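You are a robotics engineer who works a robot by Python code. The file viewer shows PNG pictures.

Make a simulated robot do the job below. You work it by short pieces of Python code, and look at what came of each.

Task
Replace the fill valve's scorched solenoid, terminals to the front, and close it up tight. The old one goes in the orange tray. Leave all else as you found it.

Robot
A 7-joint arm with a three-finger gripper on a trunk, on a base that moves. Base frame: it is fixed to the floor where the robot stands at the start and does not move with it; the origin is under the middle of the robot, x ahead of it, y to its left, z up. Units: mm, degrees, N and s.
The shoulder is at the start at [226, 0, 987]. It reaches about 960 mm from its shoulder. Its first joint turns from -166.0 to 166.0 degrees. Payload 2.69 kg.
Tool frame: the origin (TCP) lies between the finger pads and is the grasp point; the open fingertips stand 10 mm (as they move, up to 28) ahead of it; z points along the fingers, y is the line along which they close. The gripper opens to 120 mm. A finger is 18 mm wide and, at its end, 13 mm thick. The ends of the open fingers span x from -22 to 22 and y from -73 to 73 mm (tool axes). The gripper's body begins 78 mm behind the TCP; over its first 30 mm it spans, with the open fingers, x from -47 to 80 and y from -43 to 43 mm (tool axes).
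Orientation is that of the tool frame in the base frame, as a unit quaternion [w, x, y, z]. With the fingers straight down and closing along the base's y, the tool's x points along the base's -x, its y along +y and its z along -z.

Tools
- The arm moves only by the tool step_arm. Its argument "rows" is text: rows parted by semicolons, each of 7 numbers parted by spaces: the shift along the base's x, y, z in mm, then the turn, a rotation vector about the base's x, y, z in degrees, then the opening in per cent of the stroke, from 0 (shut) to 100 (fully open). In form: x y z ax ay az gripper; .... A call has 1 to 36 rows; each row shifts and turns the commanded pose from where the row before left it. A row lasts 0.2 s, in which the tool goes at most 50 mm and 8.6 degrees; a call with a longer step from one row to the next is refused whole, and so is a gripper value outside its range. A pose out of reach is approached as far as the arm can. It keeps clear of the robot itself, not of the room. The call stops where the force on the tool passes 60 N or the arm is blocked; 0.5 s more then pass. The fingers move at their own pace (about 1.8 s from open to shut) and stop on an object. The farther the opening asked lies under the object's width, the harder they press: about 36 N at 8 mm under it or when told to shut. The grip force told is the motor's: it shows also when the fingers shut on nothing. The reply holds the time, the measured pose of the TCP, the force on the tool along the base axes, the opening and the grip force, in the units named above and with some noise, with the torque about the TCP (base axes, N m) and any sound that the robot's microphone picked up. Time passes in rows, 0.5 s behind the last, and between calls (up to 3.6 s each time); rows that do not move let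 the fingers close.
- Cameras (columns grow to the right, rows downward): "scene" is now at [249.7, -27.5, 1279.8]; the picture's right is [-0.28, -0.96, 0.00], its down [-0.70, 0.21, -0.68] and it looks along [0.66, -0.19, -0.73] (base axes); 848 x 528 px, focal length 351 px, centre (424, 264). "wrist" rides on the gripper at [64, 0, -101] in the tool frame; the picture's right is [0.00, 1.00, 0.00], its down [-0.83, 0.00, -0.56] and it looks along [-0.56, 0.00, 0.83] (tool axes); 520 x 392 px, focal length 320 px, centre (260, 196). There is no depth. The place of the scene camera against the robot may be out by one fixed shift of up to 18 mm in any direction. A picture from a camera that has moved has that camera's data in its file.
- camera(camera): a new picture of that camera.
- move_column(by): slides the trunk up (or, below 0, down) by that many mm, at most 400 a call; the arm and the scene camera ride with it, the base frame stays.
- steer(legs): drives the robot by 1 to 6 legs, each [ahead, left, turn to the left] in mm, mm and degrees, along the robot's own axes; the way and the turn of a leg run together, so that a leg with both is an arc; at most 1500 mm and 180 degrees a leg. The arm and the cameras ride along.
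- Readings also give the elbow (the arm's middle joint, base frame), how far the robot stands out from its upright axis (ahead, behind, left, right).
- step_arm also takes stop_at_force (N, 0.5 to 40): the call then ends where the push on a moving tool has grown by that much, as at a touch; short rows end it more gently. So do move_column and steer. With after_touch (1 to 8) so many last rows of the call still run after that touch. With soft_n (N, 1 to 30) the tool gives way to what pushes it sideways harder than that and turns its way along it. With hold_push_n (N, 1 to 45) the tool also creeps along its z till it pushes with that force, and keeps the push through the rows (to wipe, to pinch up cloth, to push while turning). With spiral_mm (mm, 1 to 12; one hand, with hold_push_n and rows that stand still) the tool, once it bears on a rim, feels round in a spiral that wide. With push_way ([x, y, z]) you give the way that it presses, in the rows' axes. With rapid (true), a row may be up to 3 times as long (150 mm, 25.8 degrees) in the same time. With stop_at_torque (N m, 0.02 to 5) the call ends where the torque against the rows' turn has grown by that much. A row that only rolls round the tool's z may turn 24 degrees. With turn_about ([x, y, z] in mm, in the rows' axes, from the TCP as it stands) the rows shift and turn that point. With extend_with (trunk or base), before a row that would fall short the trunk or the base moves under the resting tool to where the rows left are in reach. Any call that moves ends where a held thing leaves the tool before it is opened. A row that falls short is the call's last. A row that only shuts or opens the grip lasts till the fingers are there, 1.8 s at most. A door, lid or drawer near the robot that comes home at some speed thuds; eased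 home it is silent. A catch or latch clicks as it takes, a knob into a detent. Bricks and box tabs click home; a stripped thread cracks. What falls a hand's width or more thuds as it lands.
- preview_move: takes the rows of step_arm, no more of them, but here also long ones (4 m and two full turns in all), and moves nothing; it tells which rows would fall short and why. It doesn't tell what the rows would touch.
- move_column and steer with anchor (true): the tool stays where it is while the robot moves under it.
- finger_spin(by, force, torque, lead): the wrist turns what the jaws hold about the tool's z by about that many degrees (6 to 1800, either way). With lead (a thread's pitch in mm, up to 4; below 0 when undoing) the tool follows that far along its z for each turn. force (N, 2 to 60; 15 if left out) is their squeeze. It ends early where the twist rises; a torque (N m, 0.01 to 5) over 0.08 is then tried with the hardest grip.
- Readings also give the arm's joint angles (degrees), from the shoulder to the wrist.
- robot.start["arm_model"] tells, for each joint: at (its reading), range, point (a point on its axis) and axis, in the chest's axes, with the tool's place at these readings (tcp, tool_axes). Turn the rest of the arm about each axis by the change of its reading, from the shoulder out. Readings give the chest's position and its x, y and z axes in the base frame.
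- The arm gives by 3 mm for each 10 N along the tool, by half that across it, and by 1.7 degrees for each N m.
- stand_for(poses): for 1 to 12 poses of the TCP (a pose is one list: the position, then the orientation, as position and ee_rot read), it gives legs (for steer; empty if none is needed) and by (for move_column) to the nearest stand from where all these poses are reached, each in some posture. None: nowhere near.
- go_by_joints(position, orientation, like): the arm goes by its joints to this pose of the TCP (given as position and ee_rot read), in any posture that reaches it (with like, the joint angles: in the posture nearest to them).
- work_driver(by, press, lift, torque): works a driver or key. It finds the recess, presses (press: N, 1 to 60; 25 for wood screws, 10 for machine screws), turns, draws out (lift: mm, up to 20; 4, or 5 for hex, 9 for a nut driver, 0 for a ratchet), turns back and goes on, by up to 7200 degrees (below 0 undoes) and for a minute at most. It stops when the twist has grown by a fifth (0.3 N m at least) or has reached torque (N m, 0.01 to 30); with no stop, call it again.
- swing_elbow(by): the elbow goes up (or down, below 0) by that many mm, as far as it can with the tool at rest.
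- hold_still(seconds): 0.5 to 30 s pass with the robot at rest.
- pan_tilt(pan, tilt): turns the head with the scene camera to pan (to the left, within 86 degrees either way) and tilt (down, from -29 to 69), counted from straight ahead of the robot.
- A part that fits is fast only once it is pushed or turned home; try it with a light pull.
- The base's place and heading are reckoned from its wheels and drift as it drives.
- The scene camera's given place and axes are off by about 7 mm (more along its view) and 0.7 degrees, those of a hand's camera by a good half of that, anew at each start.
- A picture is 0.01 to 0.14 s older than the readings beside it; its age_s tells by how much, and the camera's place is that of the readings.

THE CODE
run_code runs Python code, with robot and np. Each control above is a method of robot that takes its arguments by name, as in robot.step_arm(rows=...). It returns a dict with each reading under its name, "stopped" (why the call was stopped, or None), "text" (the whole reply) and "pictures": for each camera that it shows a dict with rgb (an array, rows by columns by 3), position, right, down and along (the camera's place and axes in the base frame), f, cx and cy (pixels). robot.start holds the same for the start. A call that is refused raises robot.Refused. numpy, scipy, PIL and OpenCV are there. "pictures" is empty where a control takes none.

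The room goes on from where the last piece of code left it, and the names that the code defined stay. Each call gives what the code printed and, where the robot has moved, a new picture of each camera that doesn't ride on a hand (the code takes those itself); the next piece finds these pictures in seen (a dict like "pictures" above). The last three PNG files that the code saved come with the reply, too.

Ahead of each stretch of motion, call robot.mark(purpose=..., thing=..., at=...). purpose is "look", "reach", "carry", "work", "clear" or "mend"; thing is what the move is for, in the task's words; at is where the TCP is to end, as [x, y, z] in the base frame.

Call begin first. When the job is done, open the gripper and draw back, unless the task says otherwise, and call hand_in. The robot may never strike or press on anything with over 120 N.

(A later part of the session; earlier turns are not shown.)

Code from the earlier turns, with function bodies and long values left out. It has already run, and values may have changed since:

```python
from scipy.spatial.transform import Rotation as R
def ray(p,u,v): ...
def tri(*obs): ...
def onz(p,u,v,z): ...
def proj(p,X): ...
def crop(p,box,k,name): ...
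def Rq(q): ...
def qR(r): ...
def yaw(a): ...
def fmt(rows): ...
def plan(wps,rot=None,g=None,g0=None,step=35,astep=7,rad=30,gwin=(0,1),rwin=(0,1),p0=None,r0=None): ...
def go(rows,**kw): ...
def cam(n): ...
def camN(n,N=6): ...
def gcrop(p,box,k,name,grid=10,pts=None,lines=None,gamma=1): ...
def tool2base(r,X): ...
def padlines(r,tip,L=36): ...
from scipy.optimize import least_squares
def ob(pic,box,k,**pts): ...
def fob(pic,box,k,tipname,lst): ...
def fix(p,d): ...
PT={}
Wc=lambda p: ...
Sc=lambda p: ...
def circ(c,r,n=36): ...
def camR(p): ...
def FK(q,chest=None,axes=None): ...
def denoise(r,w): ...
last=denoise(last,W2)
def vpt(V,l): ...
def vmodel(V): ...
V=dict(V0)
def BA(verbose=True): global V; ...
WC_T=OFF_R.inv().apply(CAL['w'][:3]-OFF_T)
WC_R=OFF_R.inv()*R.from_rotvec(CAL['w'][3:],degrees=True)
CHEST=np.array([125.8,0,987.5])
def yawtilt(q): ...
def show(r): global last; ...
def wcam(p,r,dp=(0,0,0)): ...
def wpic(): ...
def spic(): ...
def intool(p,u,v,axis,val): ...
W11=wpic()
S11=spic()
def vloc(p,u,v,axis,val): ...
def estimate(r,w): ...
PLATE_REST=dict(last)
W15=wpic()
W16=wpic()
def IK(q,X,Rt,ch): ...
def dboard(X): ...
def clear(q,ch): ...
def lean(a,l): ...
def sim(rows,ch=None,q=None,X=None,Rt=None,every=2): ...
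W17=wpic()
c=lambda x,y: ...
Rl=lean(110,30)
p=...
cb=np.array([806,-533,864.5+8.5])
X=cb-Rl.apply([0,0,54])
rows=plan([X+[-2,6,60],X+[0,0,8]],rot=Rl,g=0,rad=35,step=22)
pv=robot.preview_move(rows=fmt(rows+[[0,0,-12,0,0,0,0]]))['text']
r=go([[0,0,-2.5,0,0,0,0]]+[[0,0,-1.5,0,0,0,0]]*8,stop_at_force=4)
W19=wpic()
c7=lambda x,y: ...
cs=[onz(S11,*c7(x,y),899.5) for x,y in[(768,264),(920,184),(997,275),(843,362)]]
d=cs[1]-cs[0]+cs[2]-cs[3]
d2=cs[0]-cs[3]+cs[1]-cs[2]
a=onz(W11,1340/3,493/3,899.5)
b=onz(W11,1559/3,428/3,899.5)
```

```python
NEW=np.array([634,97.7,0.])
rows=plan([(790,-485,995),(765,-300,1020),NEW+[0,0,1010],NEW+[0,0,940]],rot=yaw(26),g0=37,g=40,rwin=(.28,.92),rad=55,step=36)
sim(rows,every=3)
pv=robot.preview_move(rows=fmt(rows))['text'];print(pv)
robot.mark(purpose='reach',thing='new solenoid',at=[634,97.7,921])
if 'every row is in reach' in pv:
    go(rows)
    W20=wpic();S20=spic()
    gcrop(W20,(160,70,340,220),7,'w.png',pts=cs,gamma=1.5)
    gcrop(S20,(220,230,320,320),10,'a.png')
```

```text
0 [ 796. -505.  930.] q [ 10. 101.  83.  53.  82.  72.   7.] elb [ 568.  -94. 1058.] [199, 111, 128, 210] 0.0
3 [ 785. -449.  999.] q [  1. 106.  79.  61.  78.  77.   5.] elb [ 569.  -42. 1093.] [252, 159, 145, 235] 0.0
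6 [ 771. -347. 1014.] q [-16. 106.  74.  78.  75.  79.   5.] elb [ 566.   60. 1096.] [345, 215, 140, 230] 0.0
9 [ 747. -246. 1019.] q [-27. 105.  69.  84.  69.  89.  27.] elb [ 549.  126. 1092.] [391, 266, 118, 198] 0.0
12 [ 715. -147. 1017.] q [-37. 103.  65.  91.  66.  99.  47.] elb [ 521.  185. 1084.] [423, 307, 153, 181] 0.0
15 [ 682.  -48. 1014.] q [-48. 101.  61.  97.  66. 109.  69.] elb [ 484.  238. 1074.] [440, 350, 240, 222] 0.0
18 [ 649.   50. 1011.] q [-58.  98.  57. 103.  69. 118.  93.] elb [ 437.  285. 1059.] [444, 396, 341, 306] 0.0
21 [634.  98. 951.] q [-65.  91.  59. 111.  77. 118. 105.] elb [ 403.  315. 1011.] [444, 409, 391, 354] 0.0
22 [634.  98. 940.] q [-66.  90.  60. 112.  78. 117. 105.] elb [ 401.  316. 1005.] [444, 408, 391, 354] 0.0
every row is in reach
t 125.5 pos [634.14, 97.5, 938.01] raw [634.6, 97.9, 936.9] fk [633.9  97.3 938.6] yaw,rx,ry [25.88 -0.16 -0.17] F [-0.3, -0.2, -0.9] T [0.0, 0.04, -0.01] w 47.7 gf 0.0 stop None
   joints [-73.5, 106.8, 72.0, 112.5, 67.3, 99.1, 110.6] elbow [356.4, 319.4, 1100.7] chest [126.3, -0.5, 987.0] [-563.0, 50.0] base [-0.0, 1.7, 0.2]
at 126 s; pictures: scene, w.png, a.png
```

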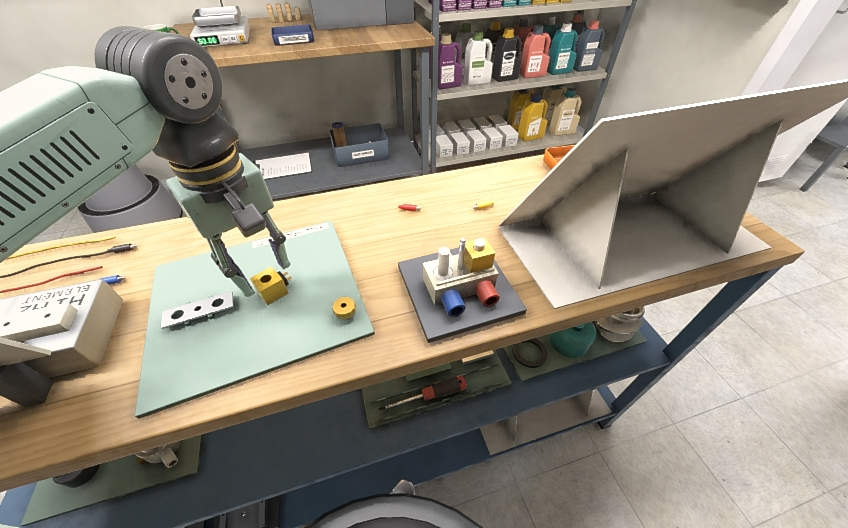

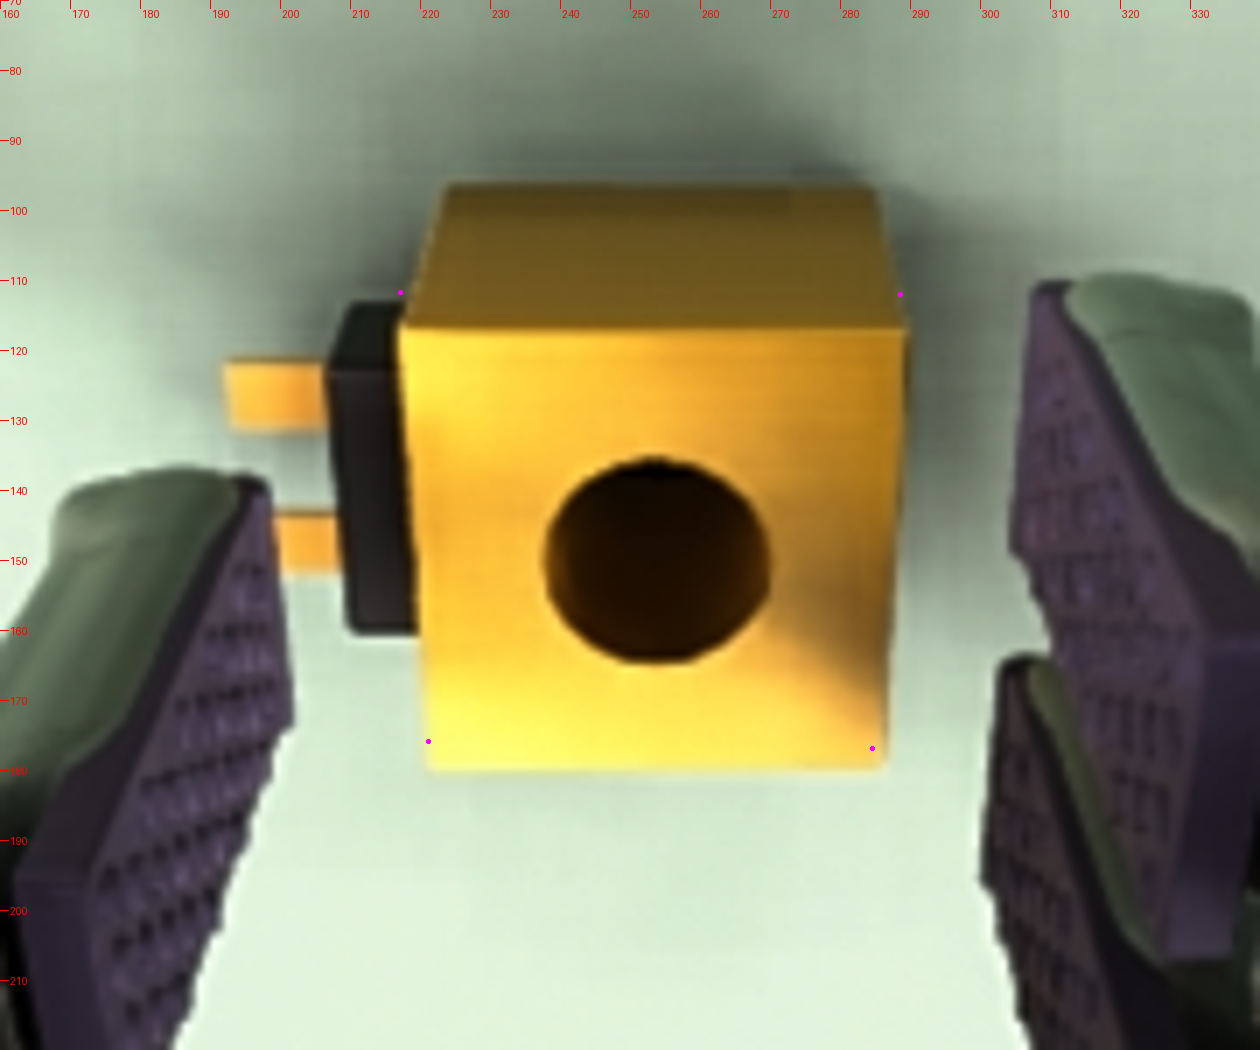

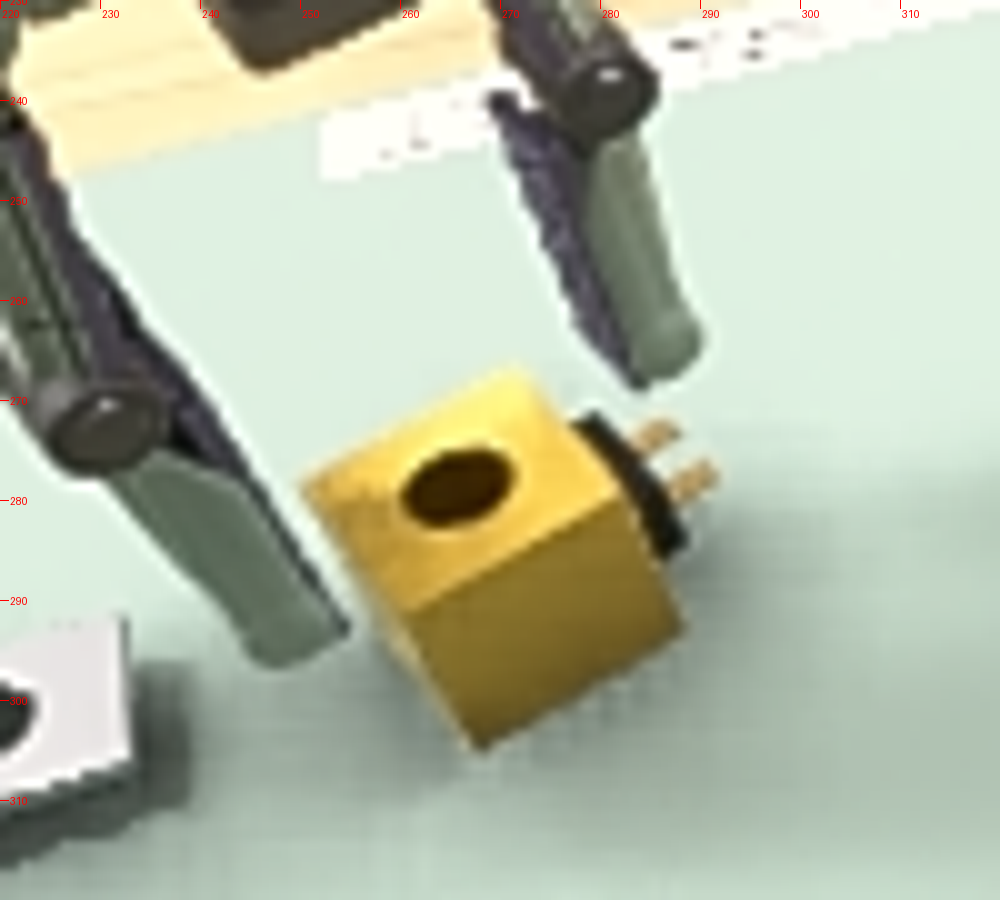

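```python
def ptool(X):
    d=WC_R.inv().apply(np.array(X,float)-WC_T);return np.array([260+320.4*d[...,0]/d[...,2],196+320.4*d[...,1]/d[...,2]]).T
def fitbox(px,box,k,L,tilt=False):
    uv=np.array(px)/k+box
    def f(x):
        Rr=R.from_rotvec([x[4],x[5],x[3]] if tilt else [0,0,x[3]],degrees=True)
        return (ptool(Rr.apply(L)+x[:3])-uv).ravel()
    s=least_squares(f,[0,0,20,0]+([0,0] if tilt else []));return s.x.round(2),np.abs(s.fun).max().round(2)
CO=[(17,-17,0),(17,17,0),(-17,17,0),(-17,-17,0),(17,-17,32),(17,17,32)]
print('old hover',fitbox([(430,513),(756,514),(741,798),(449,797),(459,424),(735,424)],(120,0),4.5,CO))
print('old held',fitbox([(408,562),(770,563),(753,866),(434,865),(445,456),(746,457)],(120,0),4.5,CO))
xn,e=fitbox([(398,327),(908,329),(886,770),(426,771),(445,184),(876,185)],(160,70),7,CO);print('new',xn,e)
print(tool2base(last,xn[:3]))
print('block new',intool(W20,160+401/7,70+370/7,1,xn[1]-17))
```

```text
old hover (array([-0.79, -0.1 , 39.52, -0.16]), np.float64(0.23))
old held (array([ 0.37, -0.09, 23.08, -0.23]), np.float64(0.32))
new [-1.42  0.72 37.65 -0.16] 0.57
[635.21546669  98.65955627 900.35955378]
block new [ 12.62 -16.28  37.69]
at 126 s; pictures: none, as the robot has not moved
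```

```python
T=tool2base(last,[xn[0],xn[1]+.1,xn[2]-22.2])
go(plan([T+[0,0,9],T],rot=yaw(26),g=40,step=7,rad=3)+[[0,0,0,0,0,0,0]])
W21=wpic()
gcrop(W21,(160,70,340,220),7,'w.png',gamma=1.5)
```

```text
t 127.7 pos [634.76, 98.01, 924.09] raw [633.9, 98.2, 922.9] fk [635.2  97.9 924.7] yaw,rx,ry [25.93  0.24  0.26] F [0.1, -0.4, 0.1] T [0.03, 0.02, 0.0] w 33.9 gf 35.9 stop None
   joints [-73.2, 106.1, 73.6, 113.2, 68.7, 98.4, 110.2] elbow [359.1, 323.1, 1095.5] chest [126.3, -0.5, 987.0] [-563.0, 50.0] base [-0.0, 1.7, 0.2]
at 128 s; pictures: scene, w.png
```

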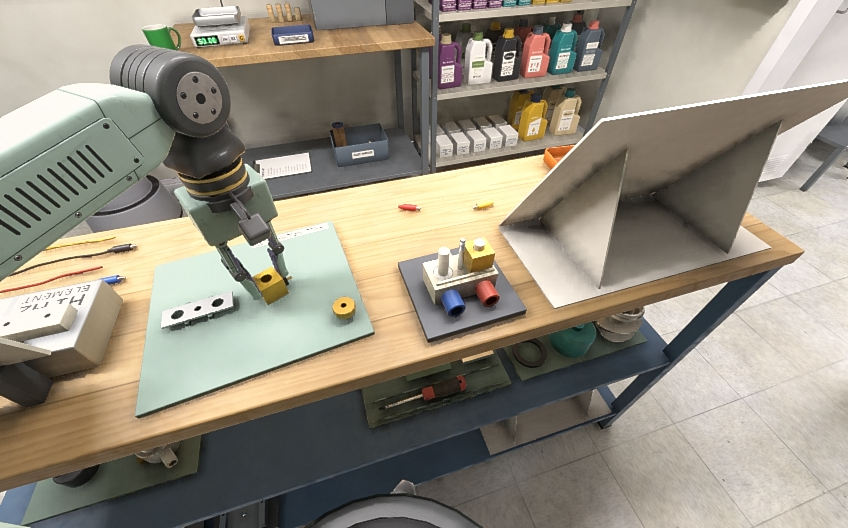

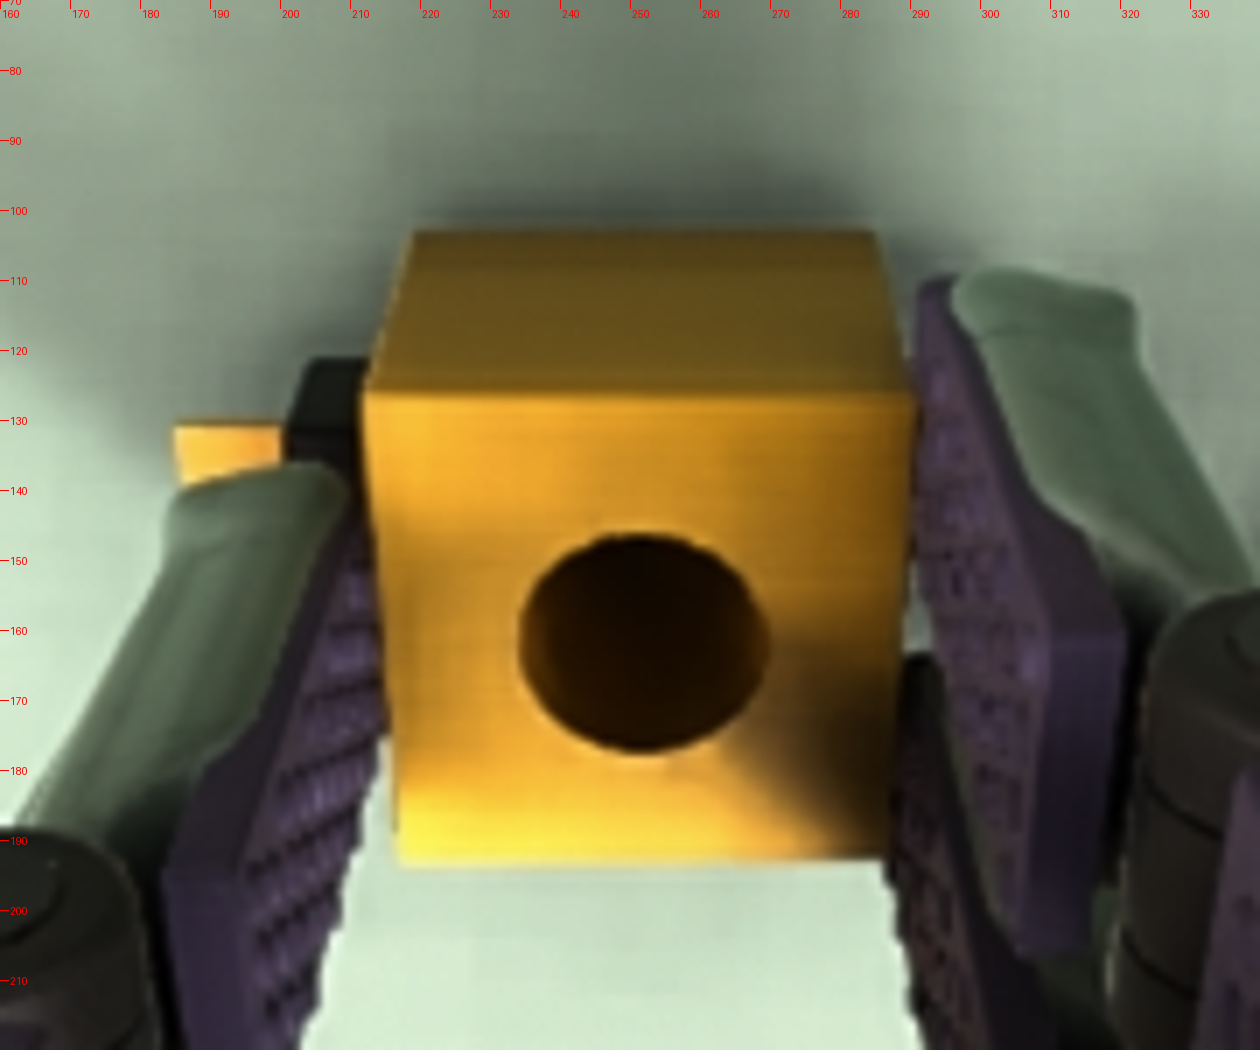

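```python
xh,e=fitbox([(362,393),(917,395),(893,860),(397,862),(415,231),(875,232)],(160,70),7,CO);print('held',xh,e)
robot.mark(purpose='carry',thing='new solenoid',at=[563.9,-144.7,963])
p0=np.array(last['position']);T=np.array([563.9,-144.8,1011])
go(plan([p0+[0,0,70],(585,-70,1045),T+[0,0,36],T],rot=yaw(91.5),g=0,rwin=(.12,.85),rad=40,step=28))
W22=wpic();S22=spic()
gcrop(W22,(120,0,390,250),4.5,'w.png',pts=list(PT.values()))
gcrop(S22,(395,185,535,310),8,'a.png')
```

```text
held [-0.76 -0.01 24.27 -0.34] 0.62
t 131.0 pos [564.22, -143.9, 1010.13] raw [564.3, -144.3, 1008.8] fk [ 564.2 -143.7 1010.8] yaw,rx,ry [91.54  0.07 -0.13] F [-0.4, -0.8, -0.9] T [-0.01, -0.01, 0.02] w 33.9 gf 35.9 stop None
   joints [-43.7, 116.0, 63.4, 114.4, 55.0, 100.8, 8.2] elbow [479.6, 195.9, 1158.9] chest [126.4, -0.5, 986.9] [-563.0, 50.0] base [-0.0, 1.7, 0.2]
at 131 s; pictures: scene, w.png, a.png
```

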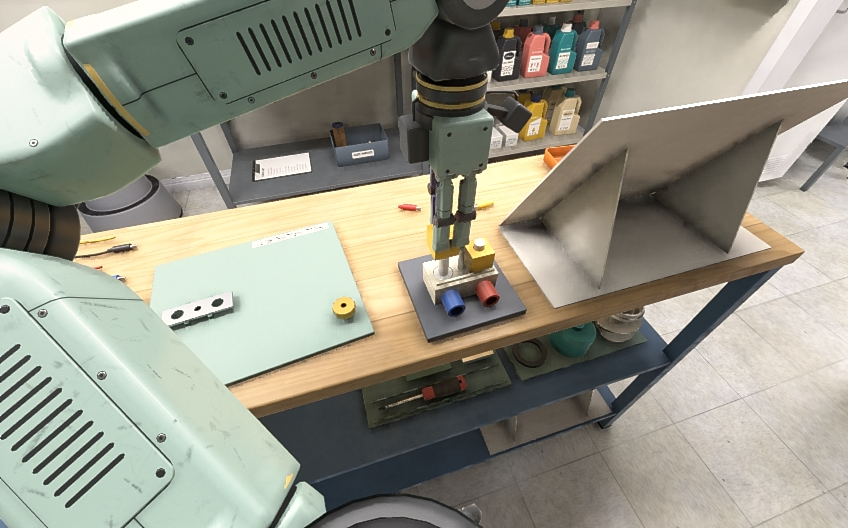

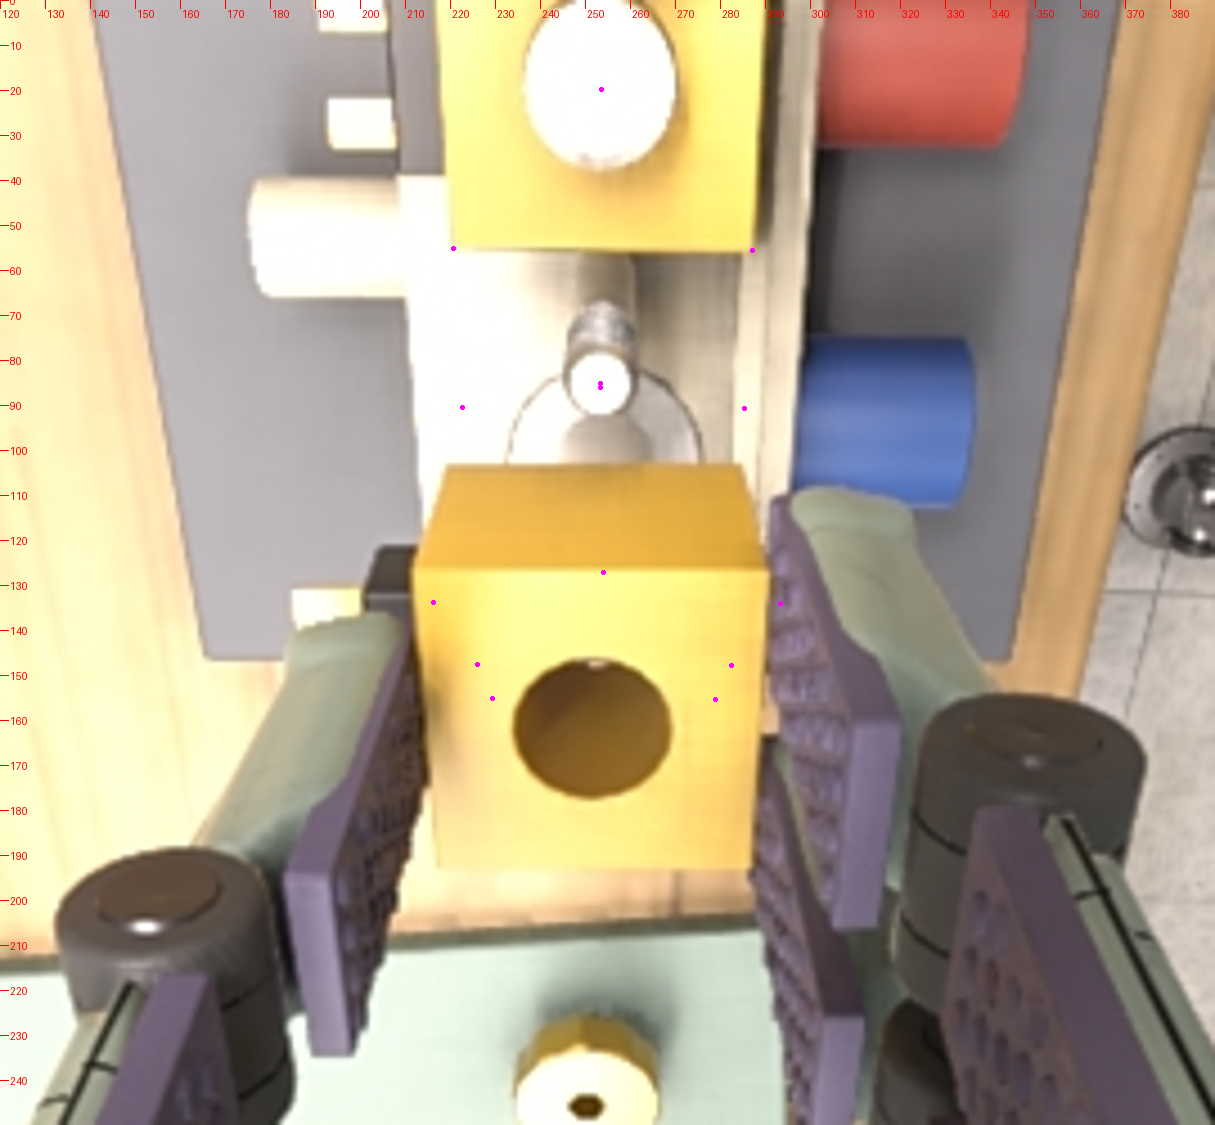

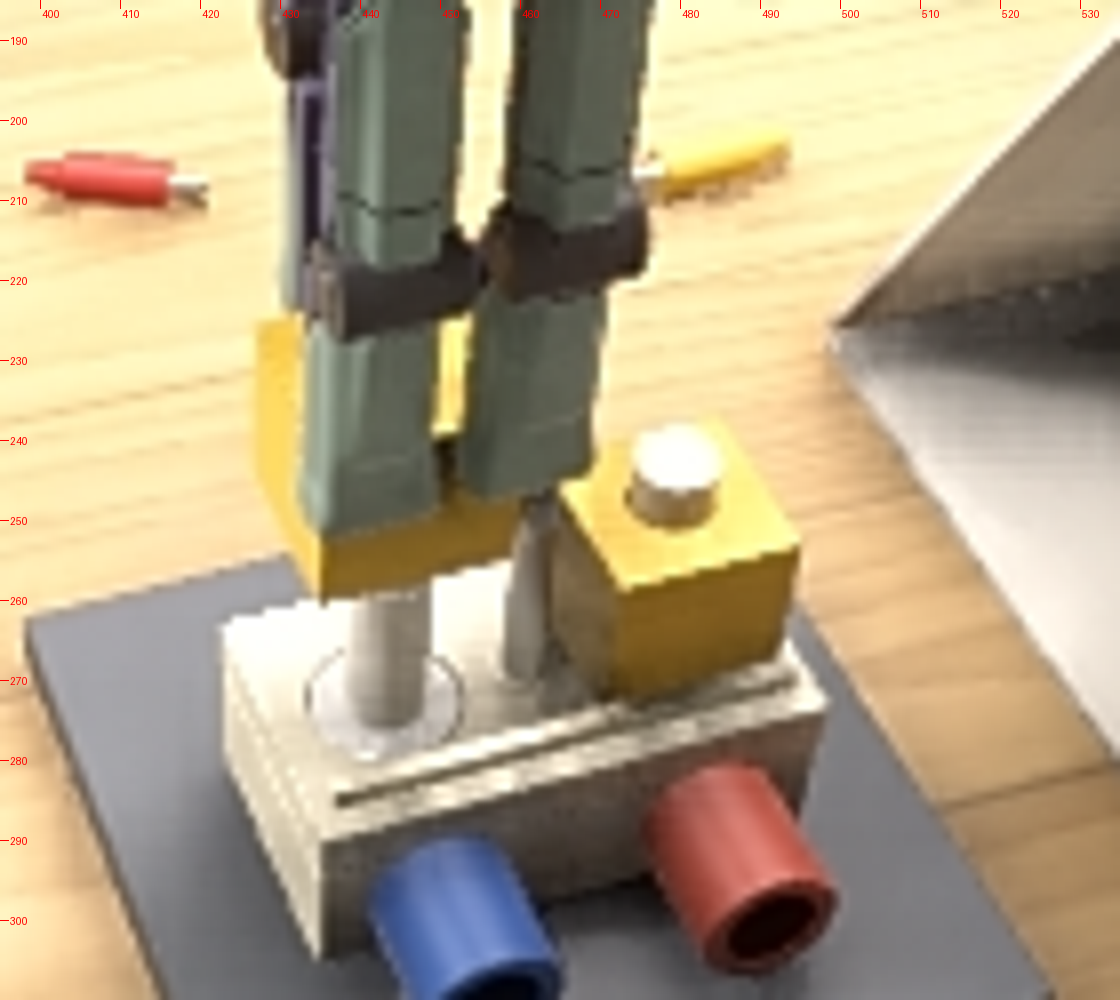

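```python
def locate(p,obs,box,k):
    # shift of the tool's estimated position that makes the valve model match the picture
    def f(dp):
        c_=dict(p);c_['position']=p['position']+dp
        return np.r_[np.concatenate([(proj(c_,PT[n])-(np.array(v)/k+box))/.3 for n,v in obs.items()]),dp/[.8,.8,.4]]
    s=least_squares(f,np.zeros(3));return s.x
def totool(p,X,dp): r=p['r'];return Rq(r['ee_rot']).inv().apply(X-np.array(r['position'])-dp)
for nm,p,o in[('W15',W15,dict(stud=(584,556),postR=(582,150))),('W16',W16,dict(stud=(596,390),postR=(596,92))),('W22',W22,dict(stud=(600,383),postR=(600,85)))]:
    dp=locate(p,o,(120,0),4.5);print(nm,dp.round(2),totool(p,vpt(V,(0,26,951)),dp).round(2))
print(fitbox([(411,568),(769,569),(752,868),(436,868),(447,464),(741,465)],(120,0),4.5,CO))
print(fitbox([(411,568),(769,569),(752,868),(436,868),(447,464),(741,465)],(120,0),4.5,CO,True))
print(fitbox([(408,562),(770,563),(753,866),(434,865),(445,456),(746,457)],(120,0),4.5,CO,True))
```

```text
W15 [-0.25  0.24 -1.12] [ 1.74 -0.09 11.15]
W16 [ 0.08  0.16 -0.33] [ 1.2   0.17 58.92]
W22 [-0.1   0.25 -0.24] [ 1.88  0.6  58.89]
(array([-0.94, -0.11, 24.66, -0.32]), np.float64(0.7))
(array([-0.82, -0.07, 24.56, -0.24,  0.21, -0.5 ]), np.float64(0.55))
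(array([ 0.4 , -0.13, 23.06, -0.34, -0.26, -0.11]), np.float64(0.2))
at 131 s; pictures: none, as the robot has not moved
```

```python
r=go([[-.55,-1.9,0,0,0,0,0],[0,0,-1,0,0,0,0],[0,0,-1.5,0,0,0,0],[0,0,-1.5,0,0,0,0],[0,0,-2,0,0,0,0]]+[[0,0,-4,0,0,0,0]]*8+[[0,0,-1.5,0,0,0,0]]*8,stop_at_force=8)
W23=wpic();S23=spic()
gcrop(W23,(120,0,390,250),4.5,'w.png',pts=list(PT.values()))
gcrop(S23,(395,185,535,310),8,'a.png')
```

```text
t 135.9 pos [563.49, -146.29, 965.17] raw [563.2, -146.9, 963.9] fk [ 563.6 -146.   965.8] yaw,rx,ry [91.59  0.13 -0.07] F [0.6, -0.6, 1.1] T [-0.03, 0.0, 0.04] w 33.9 gf 36.3 stop stopped in row 21: the force on the tool changed by as much as was asked; the commanded pose now lies on the row's line, as far along as the tool got
   joints [-43.8, 113.4, 67.6, 119.2, 58.8, 96.5, 6.5] elbow [486.7, 201.4, 1143.6] chest [126.3, -0.5, 986.9] [-563.0, 50.0] base [-0.0, 1.7, 0.2]
at 136 s; pictures: scene, w.png, a.png
```

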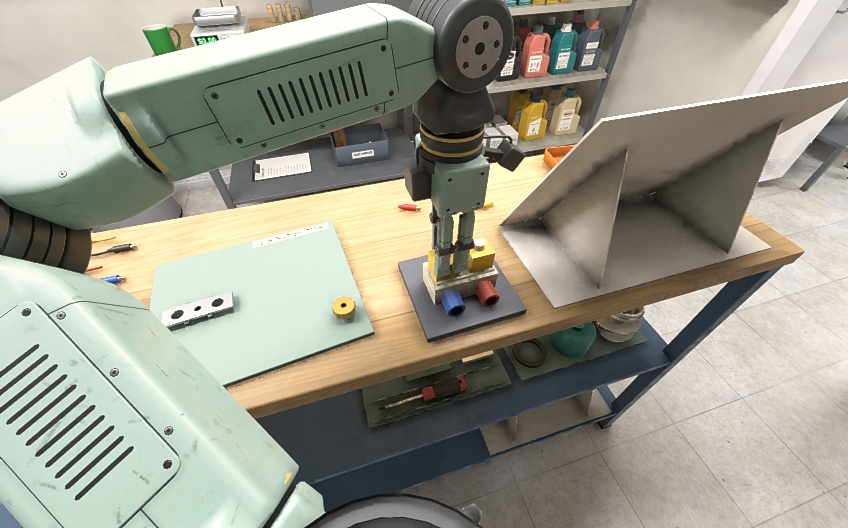

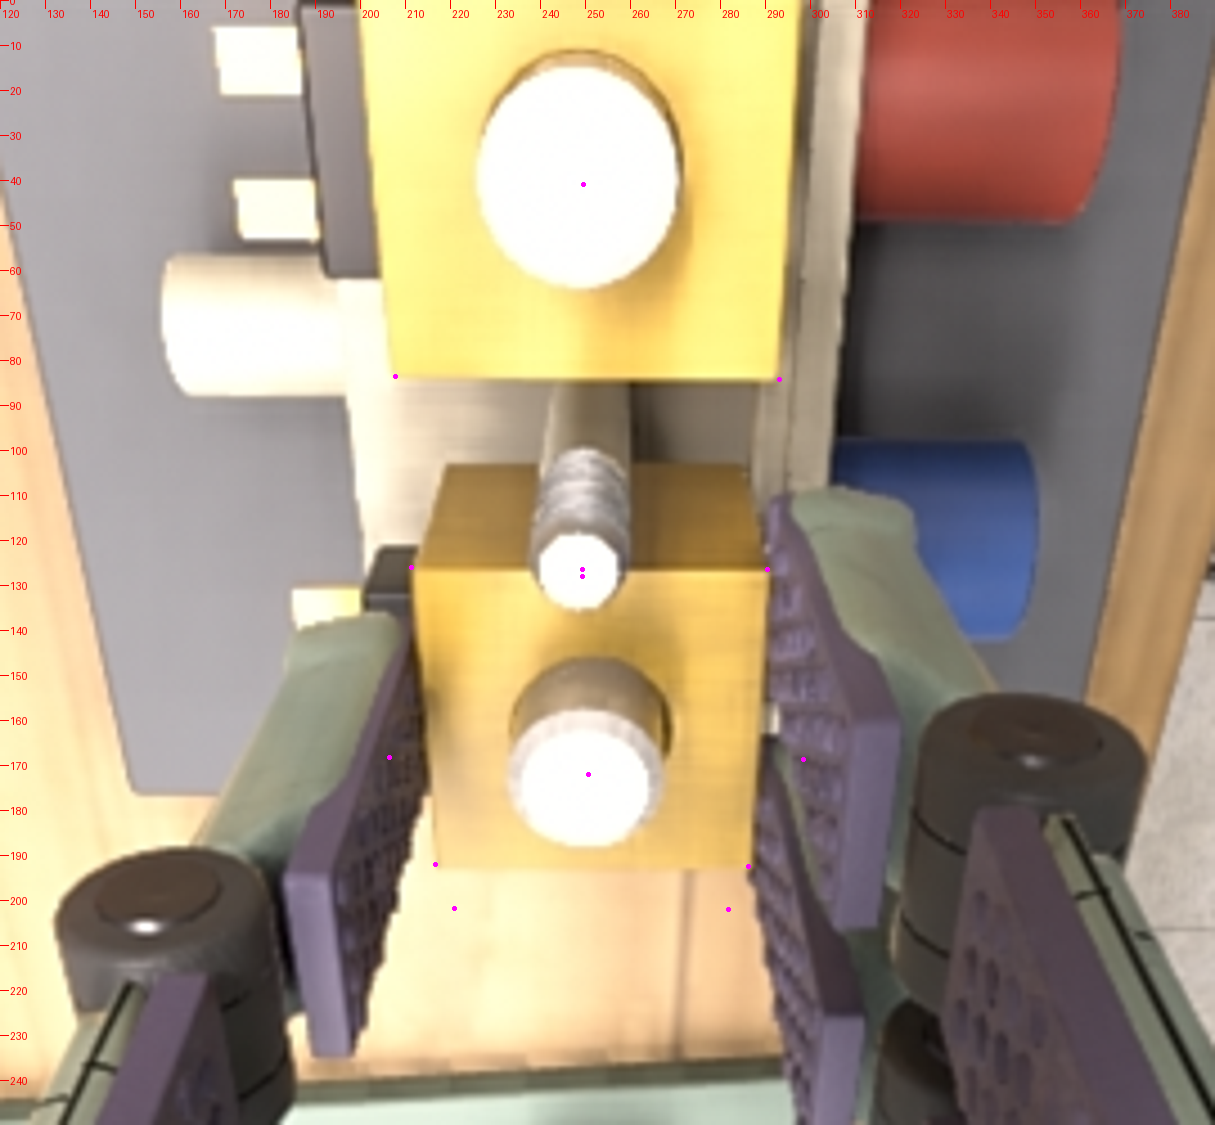

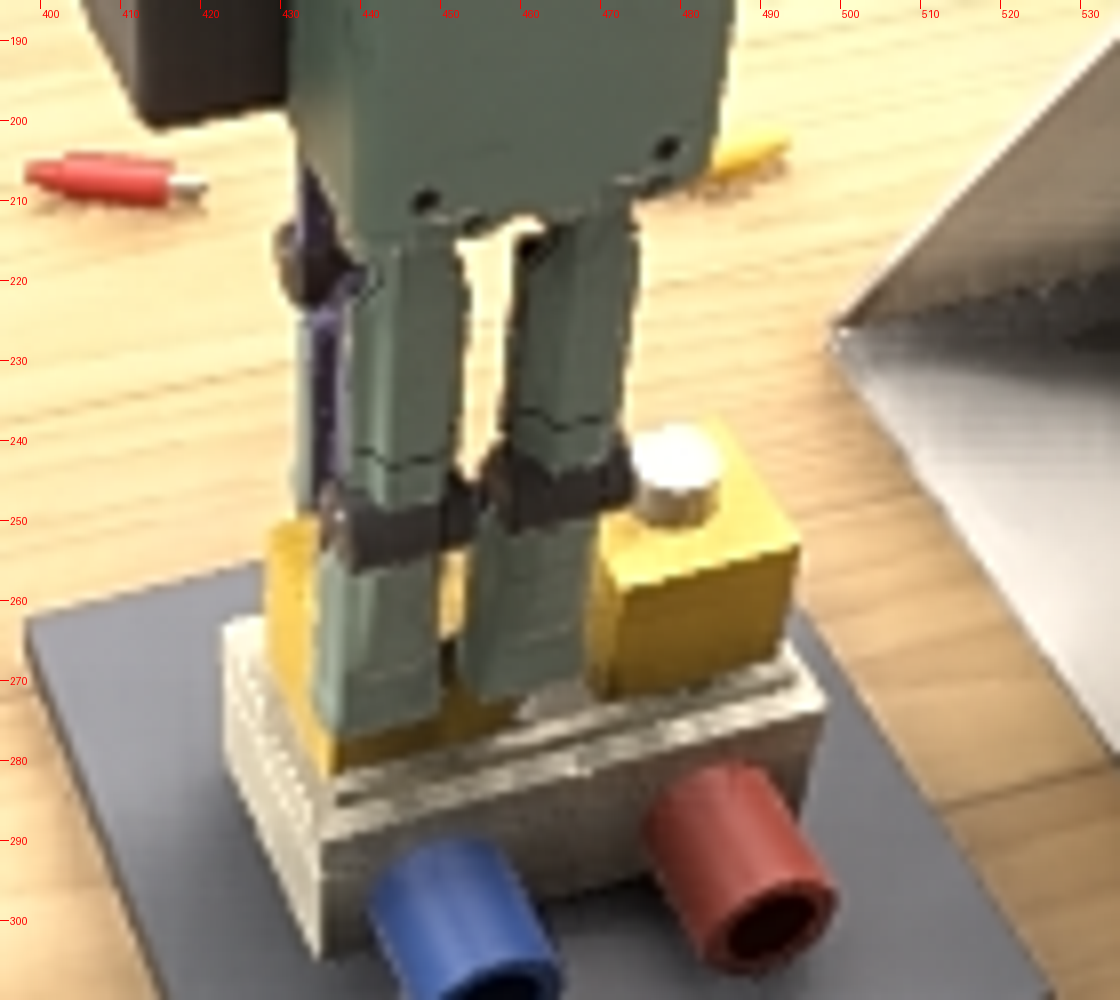

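```python
robot.mark(purpose='clear',thing='new solenoid',at=last['position'])
go([[0,0,0,0,0,0,40]])
W24=wpic()
T=np.array(PLATE_REST['position'])
robot.mark(purpose='reach',thing='retaining plate of the fill valve',at=list(T))
p0=np.array(last['position'])
go(plan([p0+[0,0,58],(590,-30,1015),T+[0,0,95],T+[0,0,14]],rot=yaw(186.2),g0=40,g=86,gwin=(.15,.8),rwin=(.12,.86),rad=40,step=32))
W25=wpic();S25=spic()
gcrop(W24,(120,0,390,250),3,'b.png')
gcrop(W25,(90,50,420,260),4.5,'w.png')
gcrop(S25,(405,220,525,320),10,'a.png')
```

```text
t 136.8 pos [563.49, -146.29, 965.17] raw [563.2, -146.9, 963.9] fk [ 563.6 -146.   965.8] yaw,rx,ry [91.59  0.11 -0.09] F [0.0, -0.2, -0.3] T [0.0, 0.0, -0.01] w 48.5 gf 0.2 stop None
   joints [-43.8, 113.4, 67.6, 119.2, 58.8, 96.5, 6.5] elbow [486.7, 201.4, 1143.6] chest [126.3, -0.5, 987.0] [-563.0, 50.0] base [-0.0, 1.7, 0.2]
   >> mean force: [-0.03, 0.04, 0.38]
t 141.4 pos [628.99, 198.0, 907.05] raw [629.1, 198.0, 906.2] fk [628.9 198.  907.5] yaw,rx,ry [-173.89    0.11    0.24] F [-0.1, 0.8, -0.5] T [-0.03, 0.02, 0.02] w 102.5 gf 0.1 stop None
   joints [-83.8, 108.2, 79.2, 108.9, 69.2, 94.1, -33.7] elbow [298.1, 333.6, 1101.2] chest [126.4, -0.5, 987.2] [-563.0, 50.0] base [-0.0, 1.7, 0.2]
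at 141 s; pictures: scene, b.png, w.png, a.png
```

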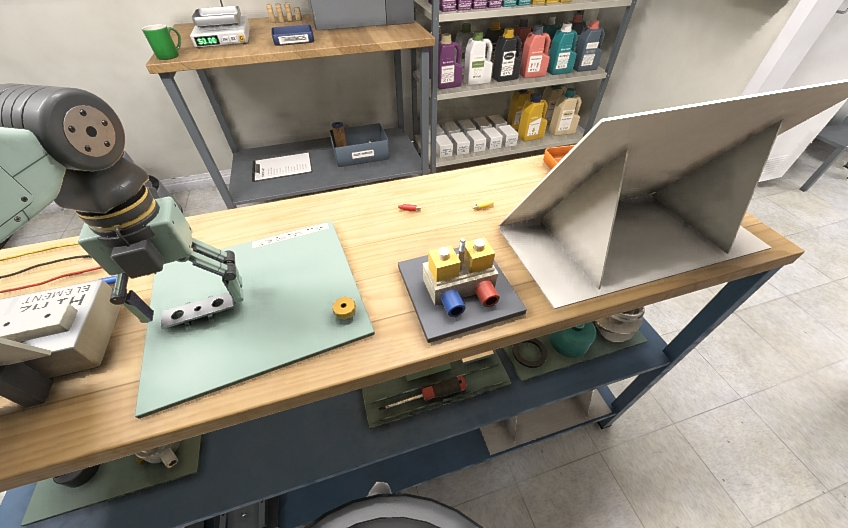

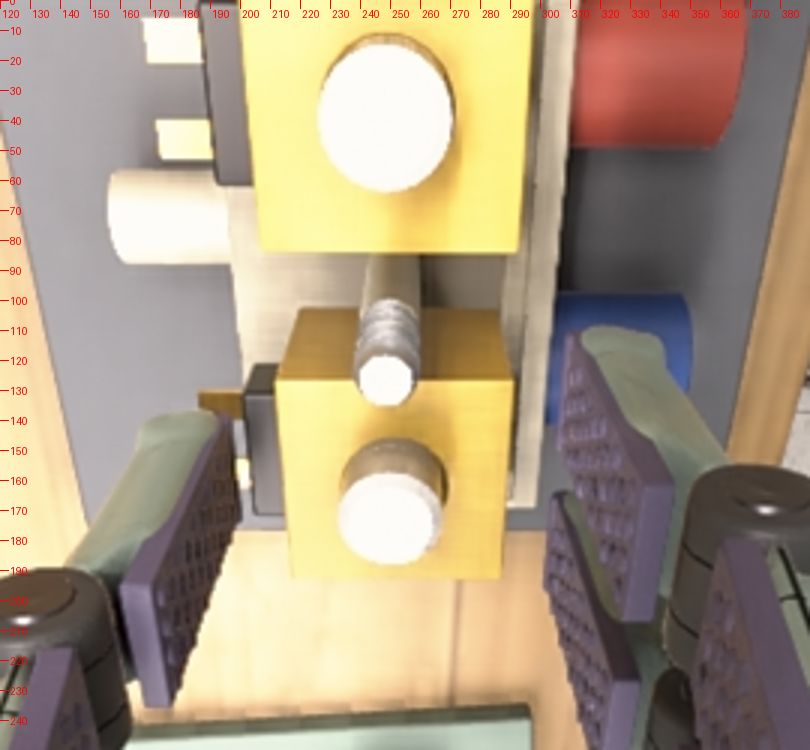

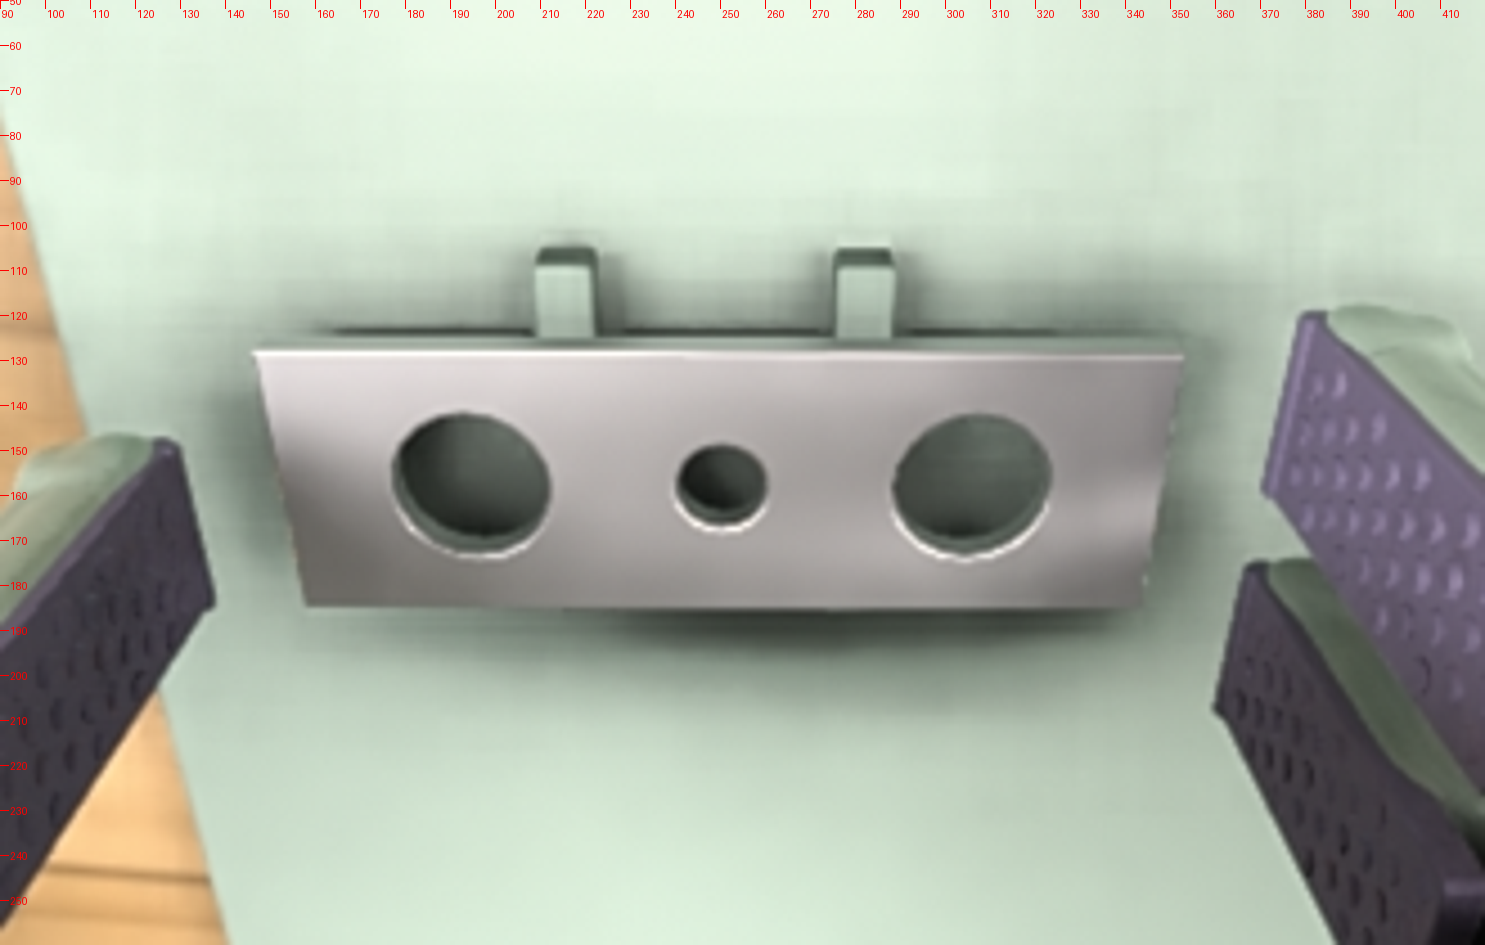

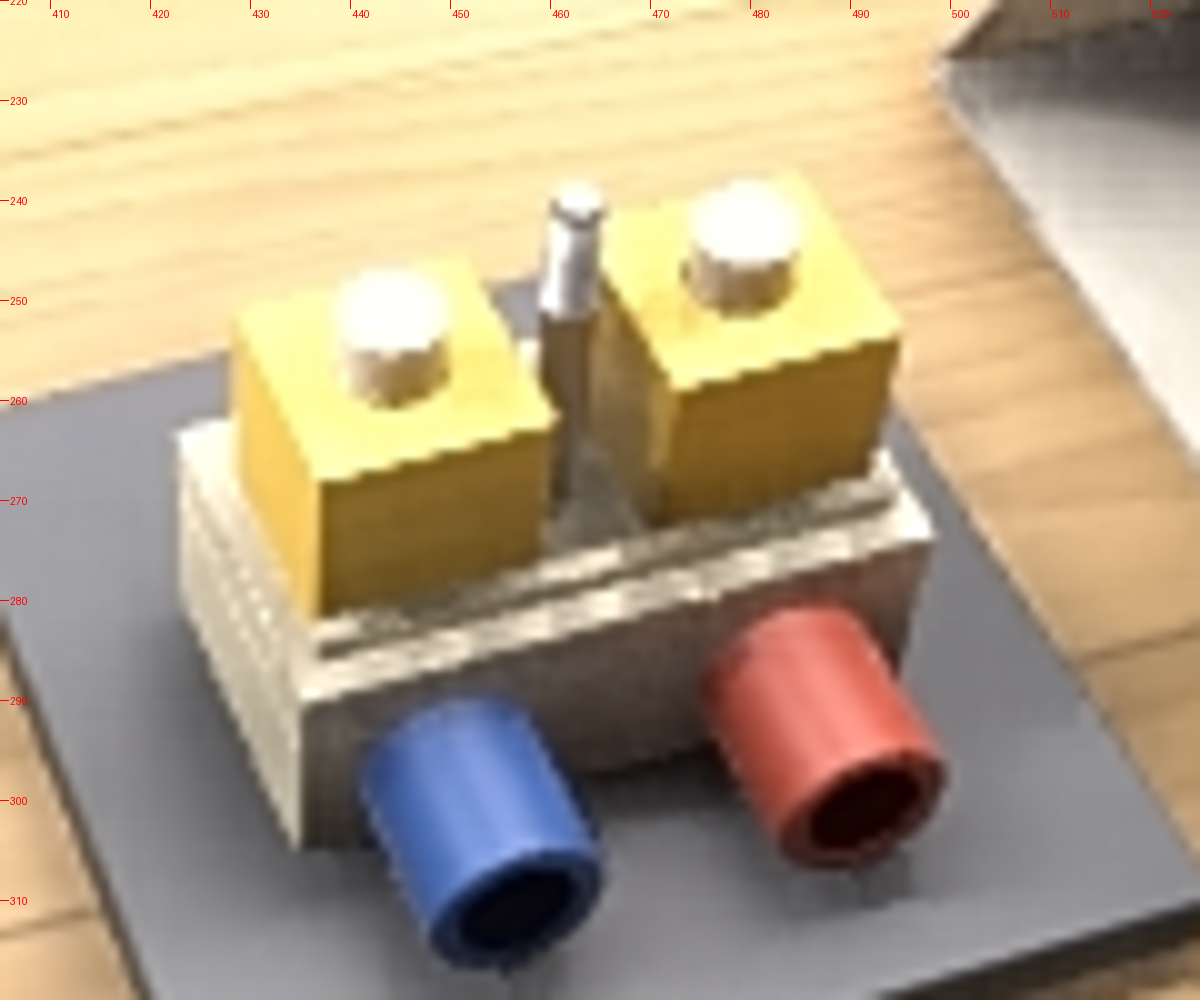

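```python
PL=[(14.7,-45.6,0),(14.7,45.6,0),(-14.7,45.6,0),(-14.7,-45.6,0),(0,0,0)]
xr,e=fitbox([(217,402),(1227,407),(1172,676),(275,670),(726,546)],(90,50),4.5,PL);print('held before',xr,e)
xp,e=fitbox([(253,352),(1184,357),(1140,609),(305,606),(721,488)],(90,50),4.5,PL);print('now',xp,e)
T=tool2base(last,xp[:3]-xr[:3]);print(T)
T[2]=893.2
go(plan([T],rot=yaw(186.2),g=86,step=7)+[[0,0,0,0,0,0,66]])
W26=wpic()
if 88<last['width']<93:
    robot.mark(purpose='carry',thing='retaining plate of the fill valve',at=[564.6,-171.4,960])
    p0=np.array(last['position']);T=np.array([564.7,-171.5,988])
    go(plan([p0+[0,0,95],(590,-30,1015),T+[0,0,32],T],rot=yaw(181.9),g=66,rad=40,step=32))
W27=wpic();S27=spic()
gcrop(W27,(90,50,420,260),4.5,'w.png',pts=list(PT.values()))
gcrop(S27,(395,185,535,310),8,'a.png')
```

```text
held before [-0.38 -0.15 14.73  0.06] 0.29
now [-0.81 -0.71 27.78 -0.08] 0.25
[628.44775088 198.53541235 894.00314982]
t 143.3 pos [628.47, 198.37, 893.45] raw [628.2, 198.4, 892.3] fk [628.6 198.4 894. ] yaw,rx,ry [-173.92   -0.26   -0.3 ] F [0.5, -0.8, -0.7] T [-0.02, 0.04, 0.01] w 92.1 gf 35.7 stop None
   joints [-84.3, 107.1, 80.2, 110.1, 70.5, 92.6, -33.9] elbow [292.2, 336.5, 1098.6] chest [126.3, -0.5, 987.2] [-563.0, 50.0] base [-0.0, 1.7, 0.2]
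t 147.2 pos [563.8, -171.38, 987.08] raw [564.7, -171.4, 986.0] fk [ 563.3 -171.4  987.6] yaw,rx,ry [-177.76    0.48    0.2 ] F [1.1, 0.6, -1.0] T [0.03, -0.02, 0.01] w 92.1 gf 35.5 stop None
   joints [-37.4, 112.5, 65.7, 114.8, 58.8, 101.2, -87.5] elbow [505.3, 174.4, 1138.2] chest [126.3, -0.4, 986.7] [-563.0, 50.0] base [-0.0, 1.7, 0.2]
at 147 s; pictures: scene, w.png, a.png
```

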